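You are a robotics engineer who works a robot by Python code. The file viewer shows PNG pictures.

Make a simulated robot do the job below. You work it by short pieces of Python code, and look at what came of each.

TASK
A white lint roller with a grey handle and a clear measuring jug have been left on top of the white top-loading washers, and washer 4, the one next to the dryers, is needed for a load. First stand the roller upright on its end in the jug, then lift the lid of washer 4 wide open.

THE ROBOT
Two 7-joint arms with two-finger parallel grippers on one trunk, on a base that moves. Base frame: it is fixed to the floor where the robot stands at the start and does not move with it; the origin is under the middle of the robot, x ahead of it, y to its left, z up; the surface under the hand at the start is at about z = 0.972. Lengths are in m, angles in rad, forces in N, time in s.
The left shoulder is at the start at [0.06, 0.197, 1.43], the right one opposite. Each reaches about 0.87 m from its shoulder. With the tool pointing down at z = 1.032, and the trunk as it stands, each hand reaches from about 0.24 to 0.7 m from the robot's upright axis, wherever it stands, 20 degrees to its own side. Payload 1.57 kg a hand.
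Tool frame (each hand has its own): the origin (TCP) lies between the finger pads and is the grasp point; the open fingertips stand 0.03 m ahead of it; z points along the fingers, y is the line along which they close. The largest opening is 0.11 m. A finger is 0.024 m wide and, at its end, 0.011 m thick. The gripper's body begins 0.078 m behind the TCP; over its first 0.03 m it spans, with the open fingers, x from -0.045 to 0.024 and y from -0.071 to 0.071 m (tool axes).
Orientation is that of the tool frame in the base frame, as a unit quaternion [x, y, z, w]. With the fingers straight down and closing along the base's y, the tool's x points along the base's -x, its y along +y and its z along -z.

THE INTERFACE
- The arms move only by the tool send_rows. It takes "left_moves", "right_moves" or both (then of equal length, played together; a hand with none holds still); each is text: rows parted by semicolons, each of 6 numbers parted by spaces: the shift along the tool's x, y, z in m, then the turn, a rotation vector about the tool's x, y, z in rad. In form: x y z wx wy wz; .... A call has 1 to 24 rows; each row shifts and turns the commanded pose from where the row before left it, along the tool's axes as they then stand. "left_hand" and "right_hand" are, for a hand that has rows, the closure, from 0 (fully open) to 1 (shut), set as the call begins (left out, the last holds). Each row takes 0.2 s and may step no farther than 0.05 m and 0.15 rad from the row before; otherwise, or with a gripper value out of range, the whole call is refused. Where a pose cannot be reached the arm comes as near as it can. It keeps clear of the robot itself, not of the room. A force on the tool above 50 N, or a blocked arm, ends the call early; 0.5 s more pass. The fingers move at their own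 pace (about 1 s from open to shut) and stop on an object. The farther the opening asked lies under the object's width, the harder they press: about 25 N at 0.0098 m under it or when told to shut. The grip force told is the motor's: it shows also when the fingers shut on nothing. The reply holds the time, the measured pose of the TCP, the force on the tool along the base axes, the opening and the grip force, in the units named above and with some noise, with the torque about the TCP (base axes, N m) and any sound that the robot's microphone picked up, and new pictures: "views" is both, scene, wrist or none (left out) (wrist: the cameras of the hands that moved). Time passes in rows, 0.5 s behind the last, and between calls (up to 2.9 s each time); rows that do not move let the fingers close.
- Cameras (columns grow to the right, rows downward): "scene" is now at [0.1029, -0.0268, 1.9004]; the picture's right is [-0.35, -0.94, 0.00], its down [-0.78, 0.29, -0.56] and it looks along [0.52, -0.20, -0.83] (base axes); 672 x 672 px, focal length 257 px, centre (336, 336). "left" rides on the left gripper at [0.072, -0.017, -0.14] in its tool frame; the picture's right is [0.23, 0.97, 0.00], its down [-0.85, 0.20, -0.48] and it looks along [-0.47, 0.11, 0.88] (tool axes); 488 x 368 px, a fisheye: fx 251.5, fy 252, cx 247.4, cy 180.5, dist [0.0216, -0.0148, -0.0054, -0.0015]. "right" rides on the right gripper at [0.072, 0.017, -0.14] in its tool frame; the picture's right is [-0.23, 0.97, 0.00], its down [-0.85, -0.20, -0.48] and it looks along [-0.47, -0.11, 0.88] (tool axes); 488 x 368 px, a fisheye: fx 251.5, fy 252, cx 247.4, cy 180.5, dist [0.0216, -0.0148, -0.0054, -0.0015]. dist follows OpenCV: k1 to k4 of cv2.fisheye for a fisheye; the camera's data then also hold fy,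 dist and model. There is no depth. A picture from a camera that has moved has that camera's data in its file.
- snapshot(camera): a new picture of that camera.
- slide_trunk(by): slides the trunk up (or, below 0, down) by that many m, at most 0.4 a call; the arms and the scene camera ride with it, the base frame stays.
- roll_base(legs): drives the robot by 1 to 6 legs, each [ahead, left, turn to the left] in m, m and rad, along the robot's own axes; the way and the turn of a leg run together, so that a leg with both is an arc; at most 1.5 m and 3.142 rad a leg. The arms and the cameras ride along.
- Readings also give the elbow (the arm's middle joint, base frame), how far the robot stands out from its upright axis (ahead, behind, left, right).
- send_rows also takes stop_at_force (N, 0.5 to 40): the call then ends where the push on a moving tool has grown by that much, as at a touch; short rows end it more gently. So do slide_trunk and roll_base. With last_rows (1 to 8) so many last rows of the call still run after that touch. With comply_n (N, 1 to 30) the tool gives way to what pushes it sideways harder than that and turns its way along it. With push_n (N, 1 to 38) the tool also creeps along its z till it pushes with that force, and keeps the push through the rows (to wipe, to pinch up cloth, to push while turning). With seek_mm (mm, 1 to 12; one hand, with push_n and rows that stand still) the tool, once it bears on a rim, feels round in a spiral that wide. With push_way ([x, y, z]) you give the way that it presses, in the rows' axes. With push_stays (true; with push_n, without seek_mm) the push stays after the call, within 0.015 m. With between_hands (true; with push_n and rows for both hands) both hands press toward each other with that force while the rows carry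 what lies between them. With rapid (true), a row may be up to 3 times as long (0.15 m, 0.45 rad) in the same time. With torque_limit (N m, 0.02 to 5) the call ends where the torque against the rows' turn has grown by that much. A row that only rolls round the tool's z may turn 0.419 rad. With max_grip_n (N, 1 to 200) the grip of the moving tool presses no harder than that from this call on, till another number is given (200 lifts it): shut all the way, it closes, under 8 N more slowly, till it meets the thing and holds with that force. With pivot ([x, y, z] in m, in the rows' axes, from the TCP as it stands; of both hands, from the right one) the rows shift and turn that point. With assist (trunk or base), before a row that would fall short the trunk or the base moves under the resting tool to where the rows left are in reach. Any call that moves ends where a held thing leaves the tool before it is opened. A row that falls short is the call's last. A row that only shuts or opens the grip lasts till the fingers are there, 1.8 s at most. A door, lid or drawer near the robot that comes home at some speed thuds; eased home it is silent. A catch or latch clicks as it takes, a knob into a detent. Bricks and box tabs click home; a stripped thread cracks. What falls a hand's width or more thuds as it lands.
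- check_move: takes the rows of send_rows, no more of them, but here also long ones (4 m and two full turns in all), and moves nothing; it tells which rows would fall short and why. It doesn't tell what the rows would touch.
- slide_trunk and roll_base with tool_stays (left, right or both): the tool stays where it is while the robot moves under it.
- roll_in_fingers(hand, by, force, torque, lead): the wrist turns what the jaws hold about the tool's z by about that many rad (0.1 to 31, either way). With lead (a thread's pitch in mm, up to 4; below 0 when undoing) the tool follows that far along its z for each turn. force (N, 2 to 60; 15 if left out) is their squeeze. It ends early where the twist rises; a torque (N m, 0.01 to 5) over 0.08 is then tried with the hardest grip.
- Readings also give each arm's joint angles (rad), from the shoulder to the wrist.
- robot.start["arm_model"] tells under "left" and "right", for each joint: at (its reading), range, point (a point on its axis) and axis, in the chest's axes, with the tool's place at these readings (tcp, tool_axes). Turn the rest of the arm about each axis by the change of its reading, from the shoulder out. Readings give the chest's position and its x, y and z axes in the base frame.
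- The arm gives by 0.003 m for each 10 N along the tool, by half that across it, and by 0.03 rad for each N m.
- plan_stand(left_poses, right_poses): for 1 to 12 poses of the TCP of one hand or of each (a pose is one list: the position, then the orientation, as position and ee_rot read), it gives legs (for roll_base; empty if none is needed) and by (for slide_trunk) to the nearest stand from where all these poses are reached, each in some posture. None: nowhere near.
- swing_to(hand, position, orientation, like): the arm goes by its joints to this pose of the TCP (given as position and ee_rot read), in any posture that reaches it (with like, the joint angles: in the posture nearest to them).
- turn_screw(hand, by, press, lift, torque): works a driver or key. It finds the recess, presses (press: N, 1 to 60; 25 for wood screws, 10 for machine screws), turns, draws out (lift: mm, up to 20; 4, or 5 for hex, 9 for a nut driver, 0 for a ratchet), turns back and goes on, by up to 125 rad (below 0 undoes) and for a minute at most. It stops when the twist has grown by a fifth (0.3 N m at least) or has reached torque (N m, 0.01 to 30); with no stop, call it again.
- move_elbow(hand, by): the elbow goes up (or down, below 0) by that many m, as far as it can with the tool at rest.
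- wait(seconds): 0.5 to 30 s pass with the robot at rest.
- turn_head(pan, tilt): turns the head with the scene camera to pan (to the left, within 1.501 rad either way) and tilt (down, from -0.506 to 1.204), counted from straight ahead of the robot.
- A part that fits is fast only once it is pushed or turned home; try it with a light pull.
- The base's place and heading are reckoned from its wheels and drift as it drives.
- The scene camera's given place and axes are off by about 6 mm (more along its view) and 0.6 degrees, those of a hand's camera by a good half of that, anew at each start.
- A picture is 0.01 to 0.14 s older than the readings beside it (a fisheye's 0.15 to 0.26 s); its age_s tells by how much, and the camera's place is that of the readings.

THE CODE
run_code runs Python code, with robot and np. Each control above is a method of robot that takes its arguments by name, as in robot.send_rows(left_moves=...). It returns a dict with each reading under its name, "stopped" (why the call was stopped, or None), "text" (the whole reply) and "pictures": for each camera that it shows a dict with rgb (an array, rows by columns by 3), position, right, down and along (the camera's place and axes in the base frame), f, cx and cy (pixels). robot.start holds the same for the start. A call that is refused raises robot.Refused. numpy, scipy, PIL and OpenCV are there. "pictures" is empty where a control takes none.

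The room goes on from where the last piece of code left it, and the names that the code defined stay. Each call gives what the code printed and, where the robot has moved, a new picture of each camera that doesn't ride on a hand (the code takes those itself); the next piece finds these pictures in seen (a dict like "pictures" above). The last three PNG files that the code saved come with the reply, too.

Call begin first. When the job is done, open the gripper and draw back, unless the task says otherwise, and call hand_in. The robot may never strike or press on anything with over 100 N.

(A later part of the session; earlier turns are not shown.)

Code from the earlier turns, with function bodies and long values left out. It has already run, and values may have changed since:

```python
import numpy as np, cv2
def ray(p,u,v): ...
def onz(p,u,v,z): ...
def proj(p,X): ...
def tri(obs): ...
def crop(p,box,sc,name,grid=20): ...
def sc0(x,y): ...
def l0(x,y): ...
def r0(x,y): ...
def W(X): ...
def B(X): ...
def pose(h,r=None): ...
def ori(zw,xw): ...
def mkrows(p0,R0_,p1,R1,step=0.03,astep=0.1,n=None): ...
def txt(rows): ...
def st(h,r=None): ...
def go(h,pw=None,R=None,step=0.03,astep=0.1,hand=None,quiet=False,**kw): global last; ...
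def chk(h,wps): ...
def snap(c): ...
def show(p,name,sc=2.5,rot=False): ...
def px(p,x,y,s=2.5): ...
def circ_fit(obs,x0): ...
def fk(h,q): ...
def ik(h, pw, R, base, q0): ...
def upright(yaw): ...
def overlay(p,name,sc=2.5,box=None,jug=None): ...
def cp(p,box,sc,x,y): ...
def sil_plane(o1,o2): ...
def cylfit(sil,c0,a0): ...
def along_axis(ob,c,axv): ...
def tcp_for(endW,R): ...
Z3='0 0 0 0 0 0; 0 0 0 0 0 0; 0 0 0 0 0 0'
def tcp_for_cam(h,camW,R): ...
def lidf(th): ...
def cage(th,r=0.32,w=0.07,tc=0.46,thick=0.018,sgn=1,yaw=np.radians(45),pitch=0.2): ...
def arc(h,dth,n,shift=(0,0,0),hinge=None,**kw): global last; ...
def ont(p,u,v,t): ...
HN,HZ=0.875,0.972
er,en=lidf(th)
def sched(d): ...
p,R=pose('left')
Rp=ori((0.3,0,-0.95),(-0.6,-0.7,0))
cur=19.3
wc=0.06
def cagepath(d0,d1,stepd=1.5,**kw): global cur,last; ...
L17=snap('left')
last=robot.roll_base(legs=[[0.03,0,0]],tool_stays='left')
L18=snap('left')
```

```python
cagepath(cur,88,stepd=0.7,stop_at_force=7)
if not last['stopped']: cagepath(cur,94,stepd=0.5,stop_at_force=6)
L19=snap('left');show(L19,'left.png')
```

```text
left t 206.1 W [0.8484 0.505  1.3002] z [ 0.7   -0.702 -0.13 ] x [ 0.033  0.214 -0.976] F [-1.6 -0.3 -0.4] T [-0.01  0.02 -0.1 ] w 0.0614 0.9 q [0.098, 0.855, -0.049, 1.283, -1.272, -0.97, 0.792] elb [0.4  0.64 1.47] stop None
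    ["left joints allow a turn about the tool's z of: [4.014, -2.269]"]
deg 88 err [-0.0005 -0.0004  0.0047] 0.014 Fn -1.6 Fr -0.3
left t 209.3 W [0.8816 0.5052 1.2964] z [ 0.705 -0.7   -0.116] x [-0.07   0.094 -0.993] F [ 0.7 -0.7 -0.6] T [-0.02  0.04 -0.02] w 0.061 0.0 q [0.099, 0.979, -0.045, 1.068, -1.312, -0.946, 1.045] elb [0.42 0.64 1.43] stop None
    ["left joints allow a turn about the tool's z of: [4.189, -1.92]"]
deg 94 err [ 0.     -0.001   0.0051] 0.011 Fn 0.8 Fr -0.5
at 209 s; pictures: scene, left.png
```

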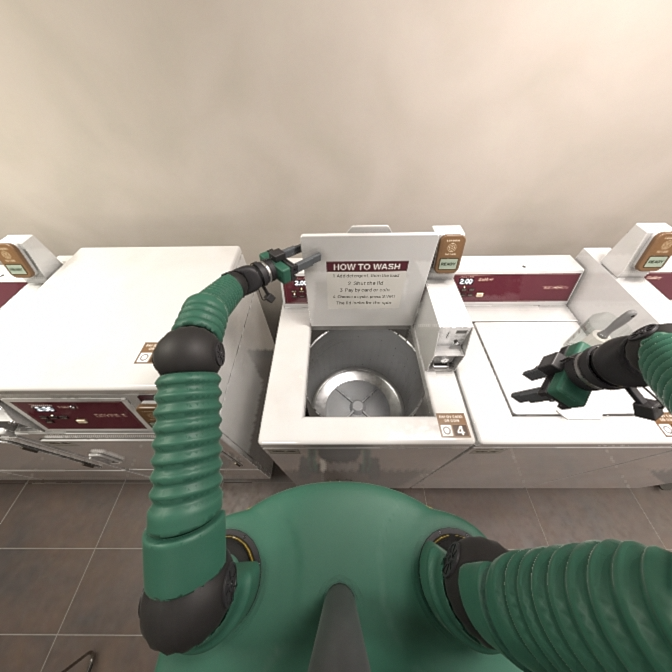

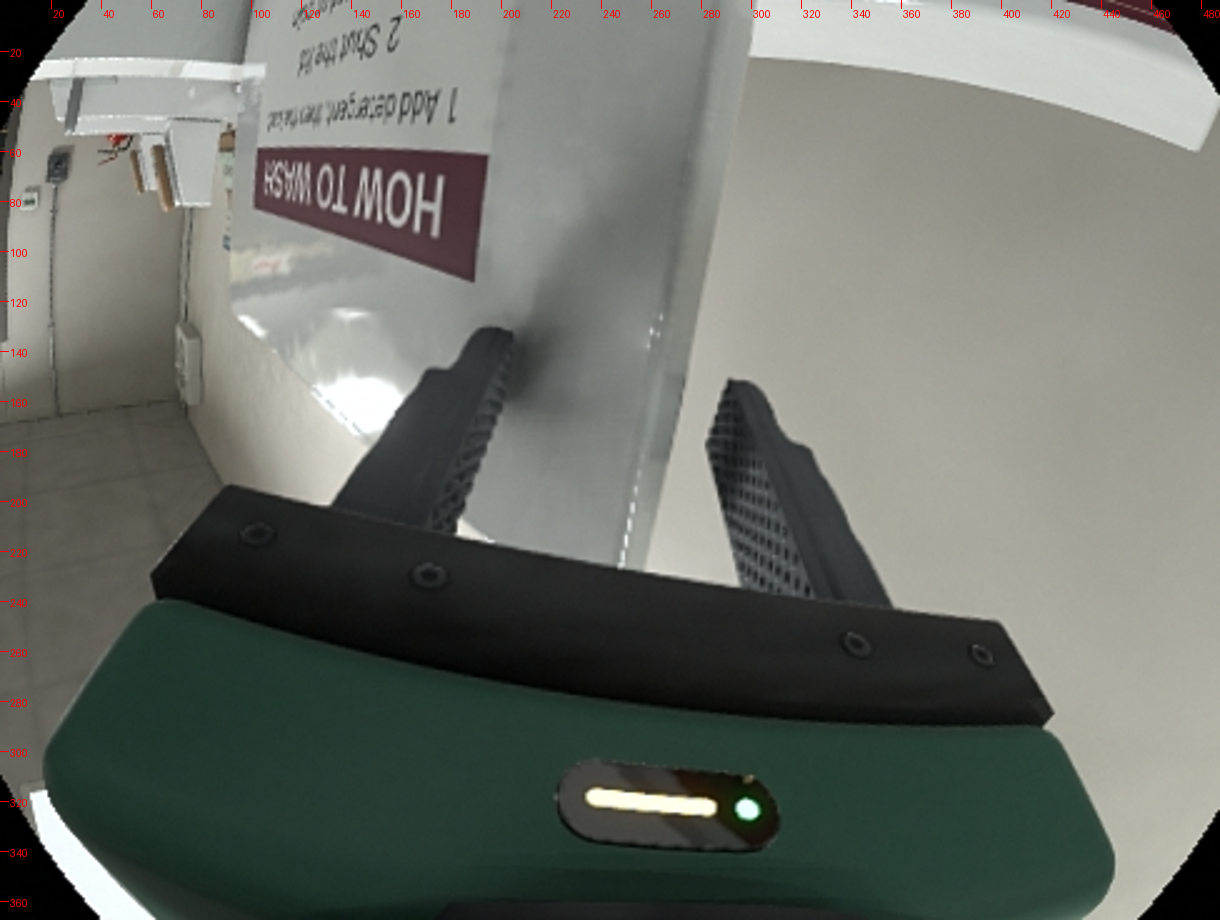

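```python
cagepath(cur,100,stepd=0.4,stop_at_force=4)
L20=snap('left');show(L20,'left.png')
```

```text
left t 213.1 W [0.9124 0.5044 1.2875] z [ 0.707 -0.701 -0.095] x [-0.174 -0.041 -0.984] F [-2.6  0.   0.3] T [-0.04  0.   -0.04] w 0.0614 0.5 q [0.093, 1.143, -0.054, 0.785, -1.361, -0.922, 1.346] elb [0.44 0.64 1.39] stop stopped in row 17 (left hand): the force on the tool changed by as much as was asked; the commanded pose now lies on the row's line, as far along as the tool got
    ["left joints allow a turn about the tool's z of: [4.363, -1.571]", "stopped in row 17 (left hand): the force on the tool changed by as much as was asked; the commanded pose now lies on the row's line, as far along as the tool got"]
deg 100 err [-0.0014 -0.002   0.0041] 0.014 Fn -2.7 Fr -0.2
at 213 s; pictures: scene, left.png
```

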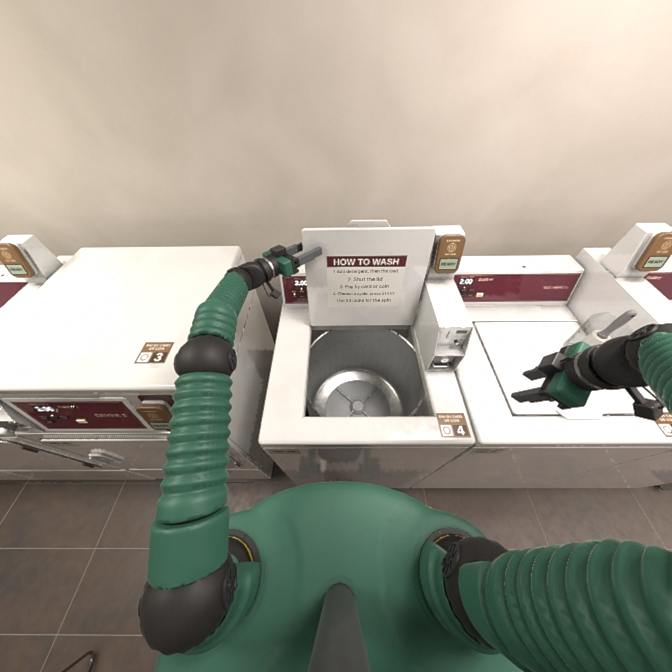

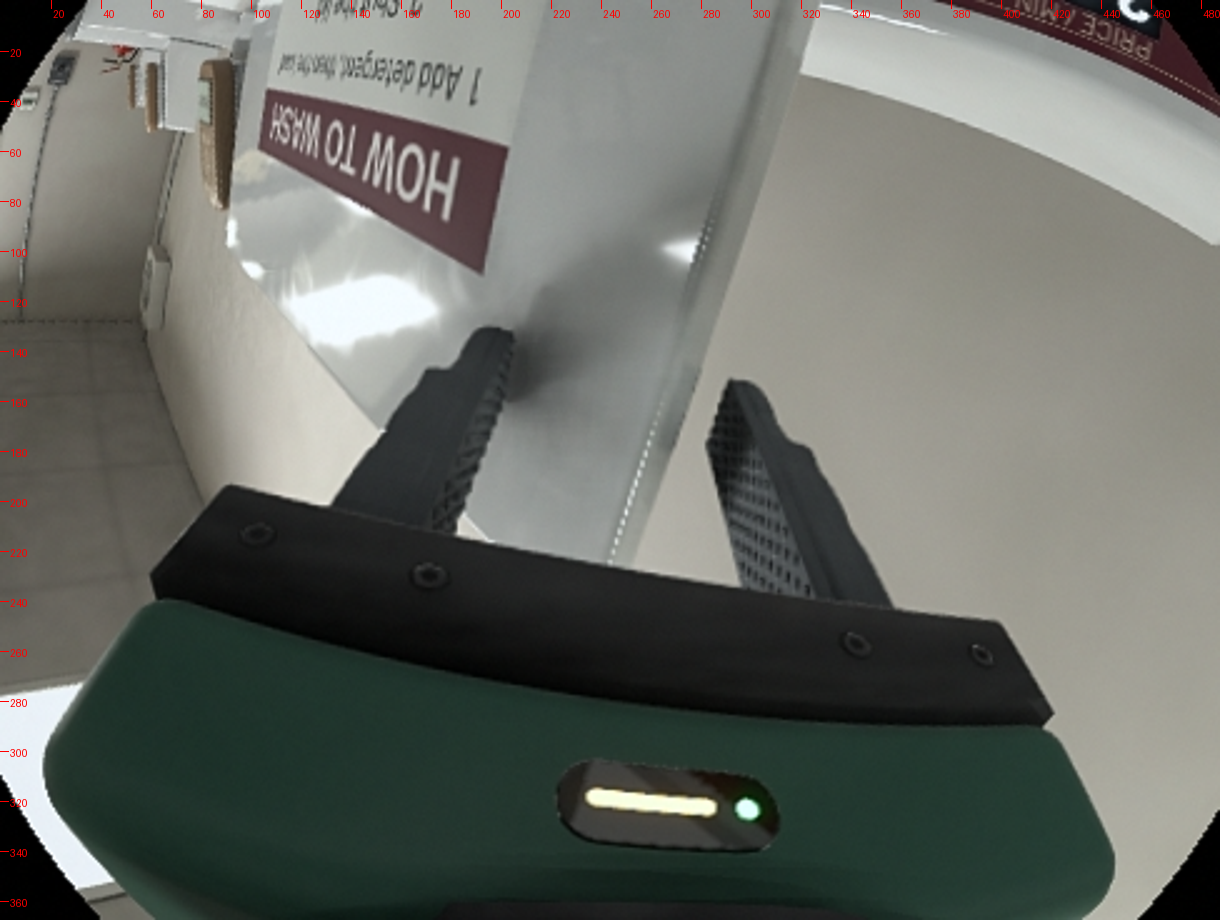

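```python
last=robot.wait(seconds=1.0);st('left')
last=robot.send_rows(left_moves=Z3,left_hand=0.25);st('left')
p,R=pose('left');pw=W(p)
print(chk('left',[(pw+np.array([-0.008,0.04,0]),R),(pw+np.array([-0.04,0.11,0.01]),R),(pw+np.array([-0.2,0.13,0.04]),R)]))
go('left',pw+np.array([-0.008,0.04,0]),R,step=0.006,stop_at_force=4)
L21=snap('left');show(L21,'a.png')
if not last['stopped']: go('left',pw+np.array([-0.04,0.11,0.01]),R,step=0.012)
L22=snap('left');show(L22,'left.png')
```

```text
left t 214.1 W [0.9124 0.5043 1.2873] z [ 0.707 -0.701 -0.095] x [-0.174 -0.041 -0.984] F [-2.2  1.   1. ] T [ 0.    0.   -0.06] w 0.0614 0.4 q [0.093, 1.143, -0.054, 0.785, -1.361, -0.922, 1.346] elb [0.44 0.64 1.39] stop None
left t 216.1 W [0.9107 0.5054 1.2869] z [ 0.707 -0.701 -0.098] x [-0.176 -0.041 -0.983] F [-0.8  0.2 -0.2] T [ 0.   -0.01 -0.01] w 0.0824 0.0 q [0.094, 1.133, -0.052, 0.805, -1.358, -0.923, 1.335] elb [0.44 0.64 1.39] stop None
    ["left joints allow a turn about the tool's z of: [4.363, -1.571]"]
every row is in reach
left t 218.3 W [0.9032 0.5448 1.2861] z [ 0.707 -0.701 -0.098] x [-0.176 -0.041 -0.983] F [-0.2 -0.5 -0.2] T [ 0.02 -0.01 -0.02] w 0.0824 0.1 q [0.155, 1.119, -0.068, 0.834, -1.368, -0.995, 1.33] elb [0.43 0.66 1.39] stop None
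    ["left joints allow a turn about the tool's z of: [4.363, -1.571]"]
left t 220.3 W [0.8705 0.6171 1.2978] z [ 0.705 -0.702 -0.098] x [-0.178 -0.042 -0.983] F [-0.2  0.2 -0.1] T [0.05 0.03 0.  ] w 0.0824 0.0 q [0.269, 1.035, -0.094, 0.965, -1.384, -1.131, 1.297] elb [0.42 0.69 1.42] stop None
    ["left joints allow a turn about the tool's z of: [4.363, -1.571]"]
at 220 s; pictures: scene, a.png, left.png
```

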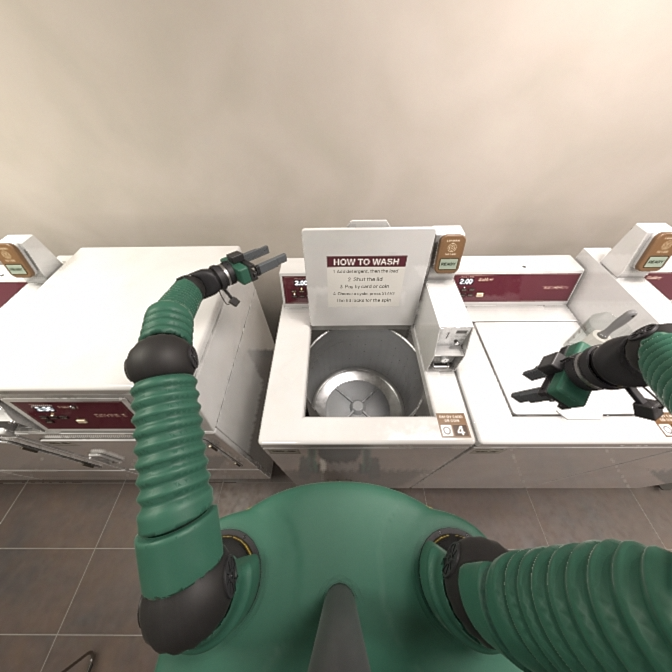

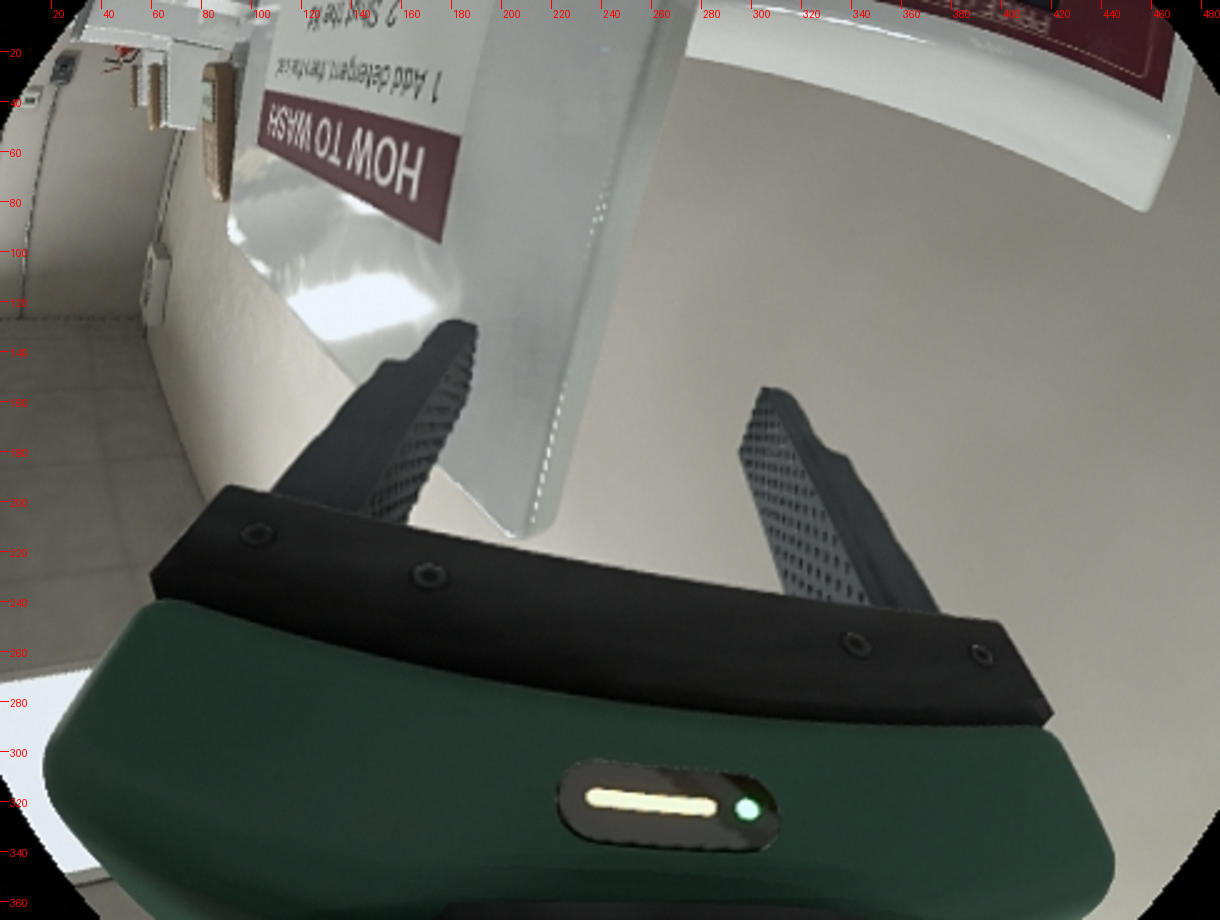

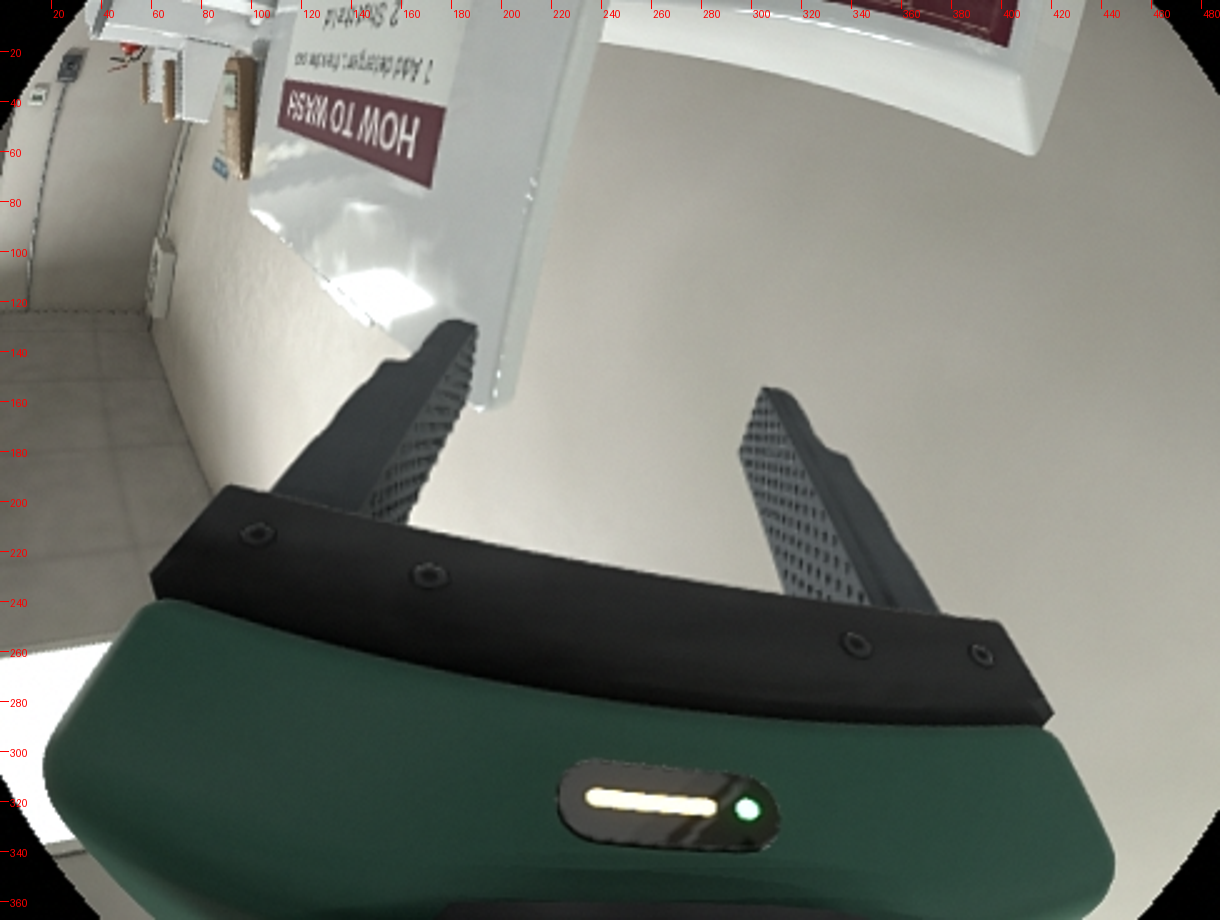

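```python
p,R=pose('left');pw=W(p)
go('left',(0.70,0.60,1.34),ori((0.75,-0.5,-0.42),(0,0,-1)),hand=0)
last=robot.send_rows(right_moves=Z3,right_hand=0)
last=robot.roll_base(legs=[[-0.3,0,0]]);print(last['stopped']);st('left');st('right')
Rr=ori((0.8,-0.45,-0.4),(0,0,-1))
print(chk('right',[((0.38,-0.10,1.24),Rr)]))
go('right',(0.38,-0.10,1.24),Rr)
last=robot.wait(seconds=5);st('right')
R27=snap('right');crop(R27,(130,0,370,200),5,'right.png')
S9=snap('scene');crop(S9,(260,170,560,370),5,'a.png')
X,e=tri([px(L21,520,538),px(L22,482,410)]);X=W(X);print('lid corner',X,e,'angle',np.degrees(np.arctan2(X[2]-HZ,HN-0.014-X[0])))
```

```text
left t 222.1 W [0.7015 0.5988 1.3367] z [ 0.757 -0.499 -0.421] x [-0.347  0.238 -0.907] F [ 1.1 -0.3 -0.5] T [-0.   -0.02  0.  ] w 0.1098 0.0 q [0.101, 0.253, -0.218, 1.911, -1.571, -0.815, 1.148] elb [0.25 0.63 1.58] stop None
    ["left joints allow a turn about the tool's z of: [4.014, -1.745]"]
None
left t 226.1 W [0.3918 0.6034 1.3394] z [ 0.76  -0.497 -0.419] x [-0.346  0.237 -0.908] F [-0.3 -0.3  0.2] T [-0.01 -0.01  0.03] w 0.1098 0.1 q [0.101, 0.251, -0.218, 1.911, -1.573, -0.817, 1.15] elb [-0.05  0.63  1.58] stop None
right t 226.1 W [0.1441 0.0024 1.2627] z [ 0.303 -0.    -0.953] x [-0.601 -0.776 -0.191] F [-0.9 -1.   0. ] T [-0.04  0.    0.05] w 0.1093 0.0 q [0.606, -0.03, -0.133, 2.066, 0.258, 0.894, -1.772] elb [-0.14  0.2   1.6 ] stop None
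every row is in reach
right t 229.8 W [ 0.3818 -0.1     1.2369] z [ 0.797 -0.449 -0.404] x [-0.35   0.201 -0.915] F [-0.1  0.7  0.5] T [0.01 0.04 0.01] w 0.1093 0.0 q [0.19, 0.522, -0.419, 1.943, 2.868, 0.471, -2.723] elb [0.02 0.17 1.54] stop None
    ["right joints allow a turn about the tool's z of: [5.76, -2.269]"]
right t 234.8 W [ 0.382  -0.0999  1.2367] z [ 0.796 -0.45  -0.404] x [-0.352  0.198 -0.915] F [ 0.3 -0.5 -0.1] T [-0.02  0.   -0.01] w 0.1093 0.2 q [0.19, 0.522, -0.421, 1.943, 2.868, 0.473, -2.724] elb [0.02 0.17 1.54] stop None
lid corner [0.9251 0.5081 1.3473] [0.0007, 0.0007] angle 99.69339297864346
at 235 s; pictures: scene, right.png, a.png
```

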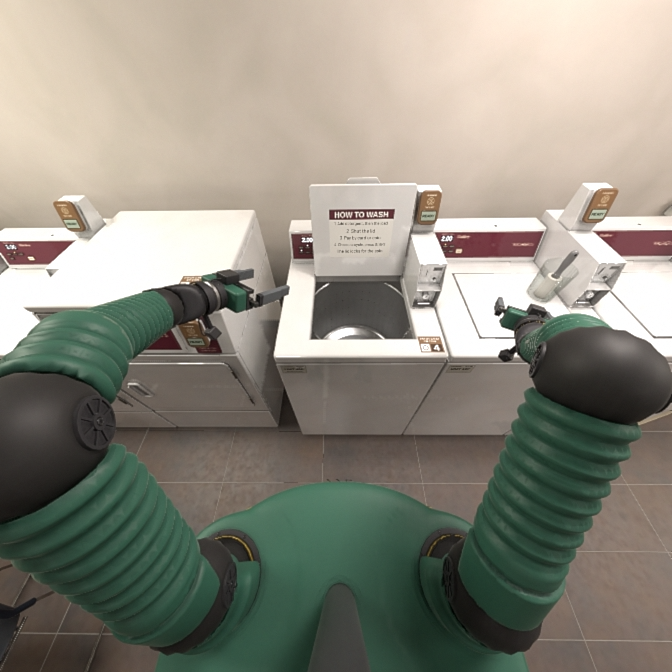

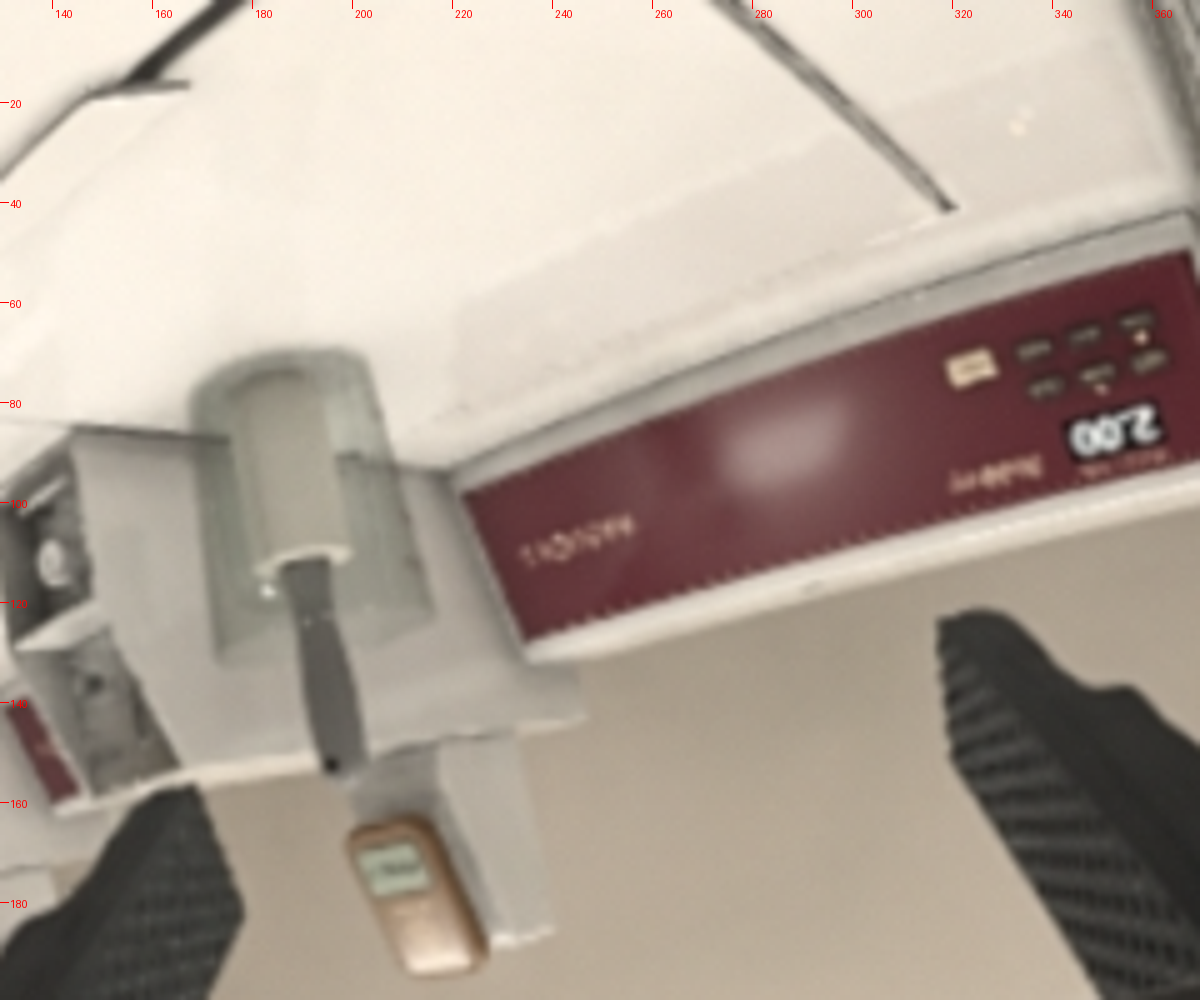

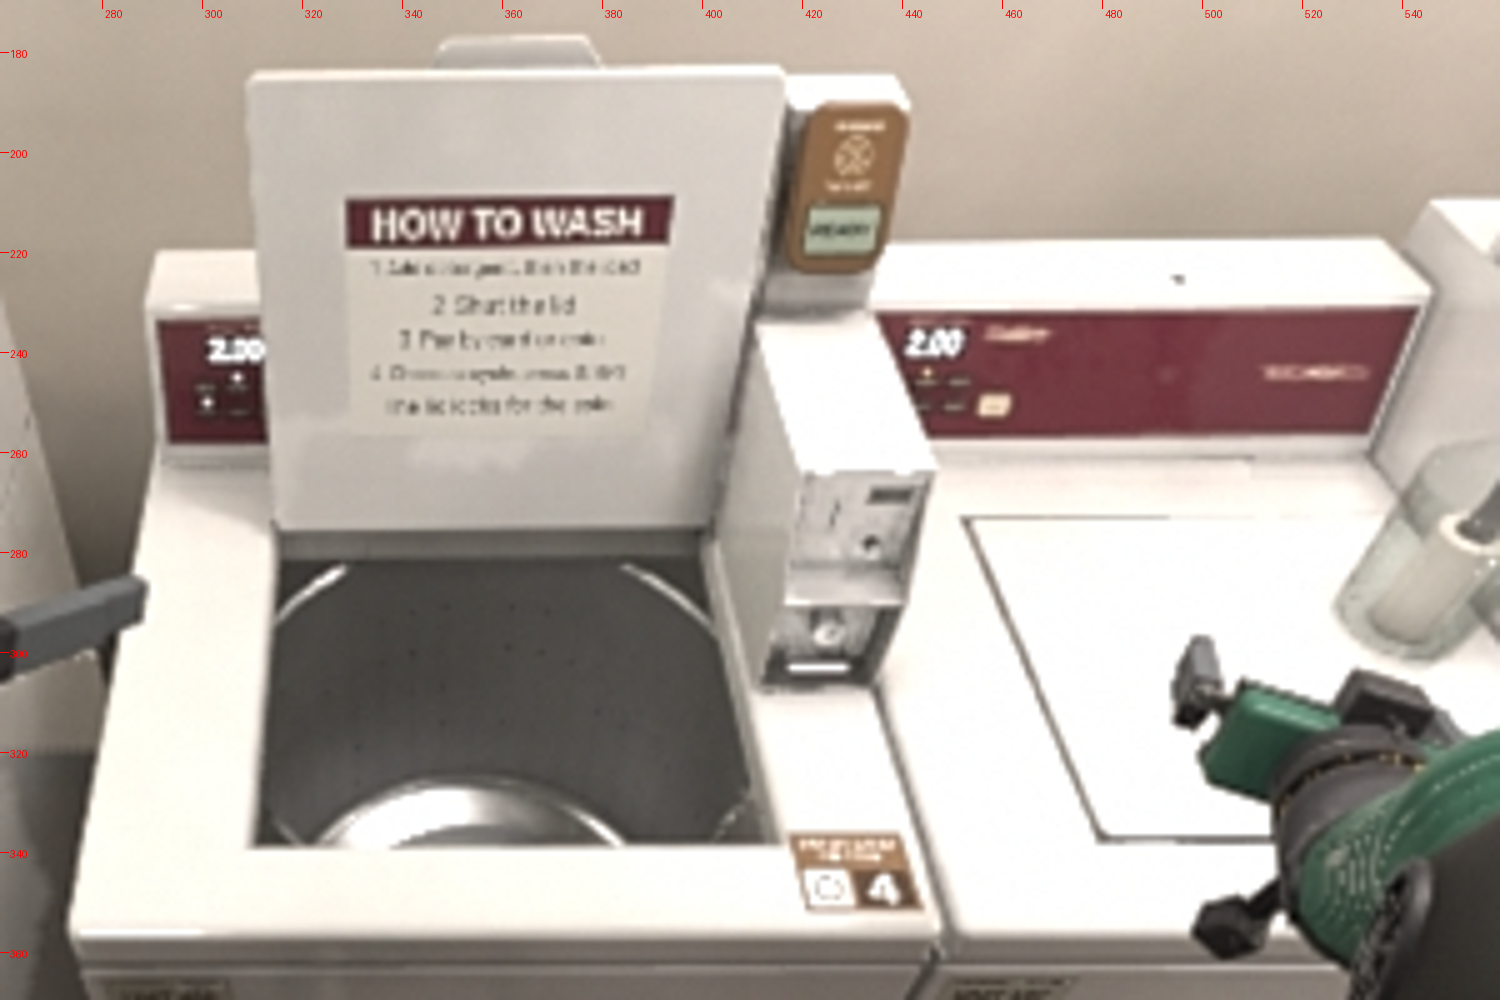

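Request:
hand_in()

```text
Handed in.
```

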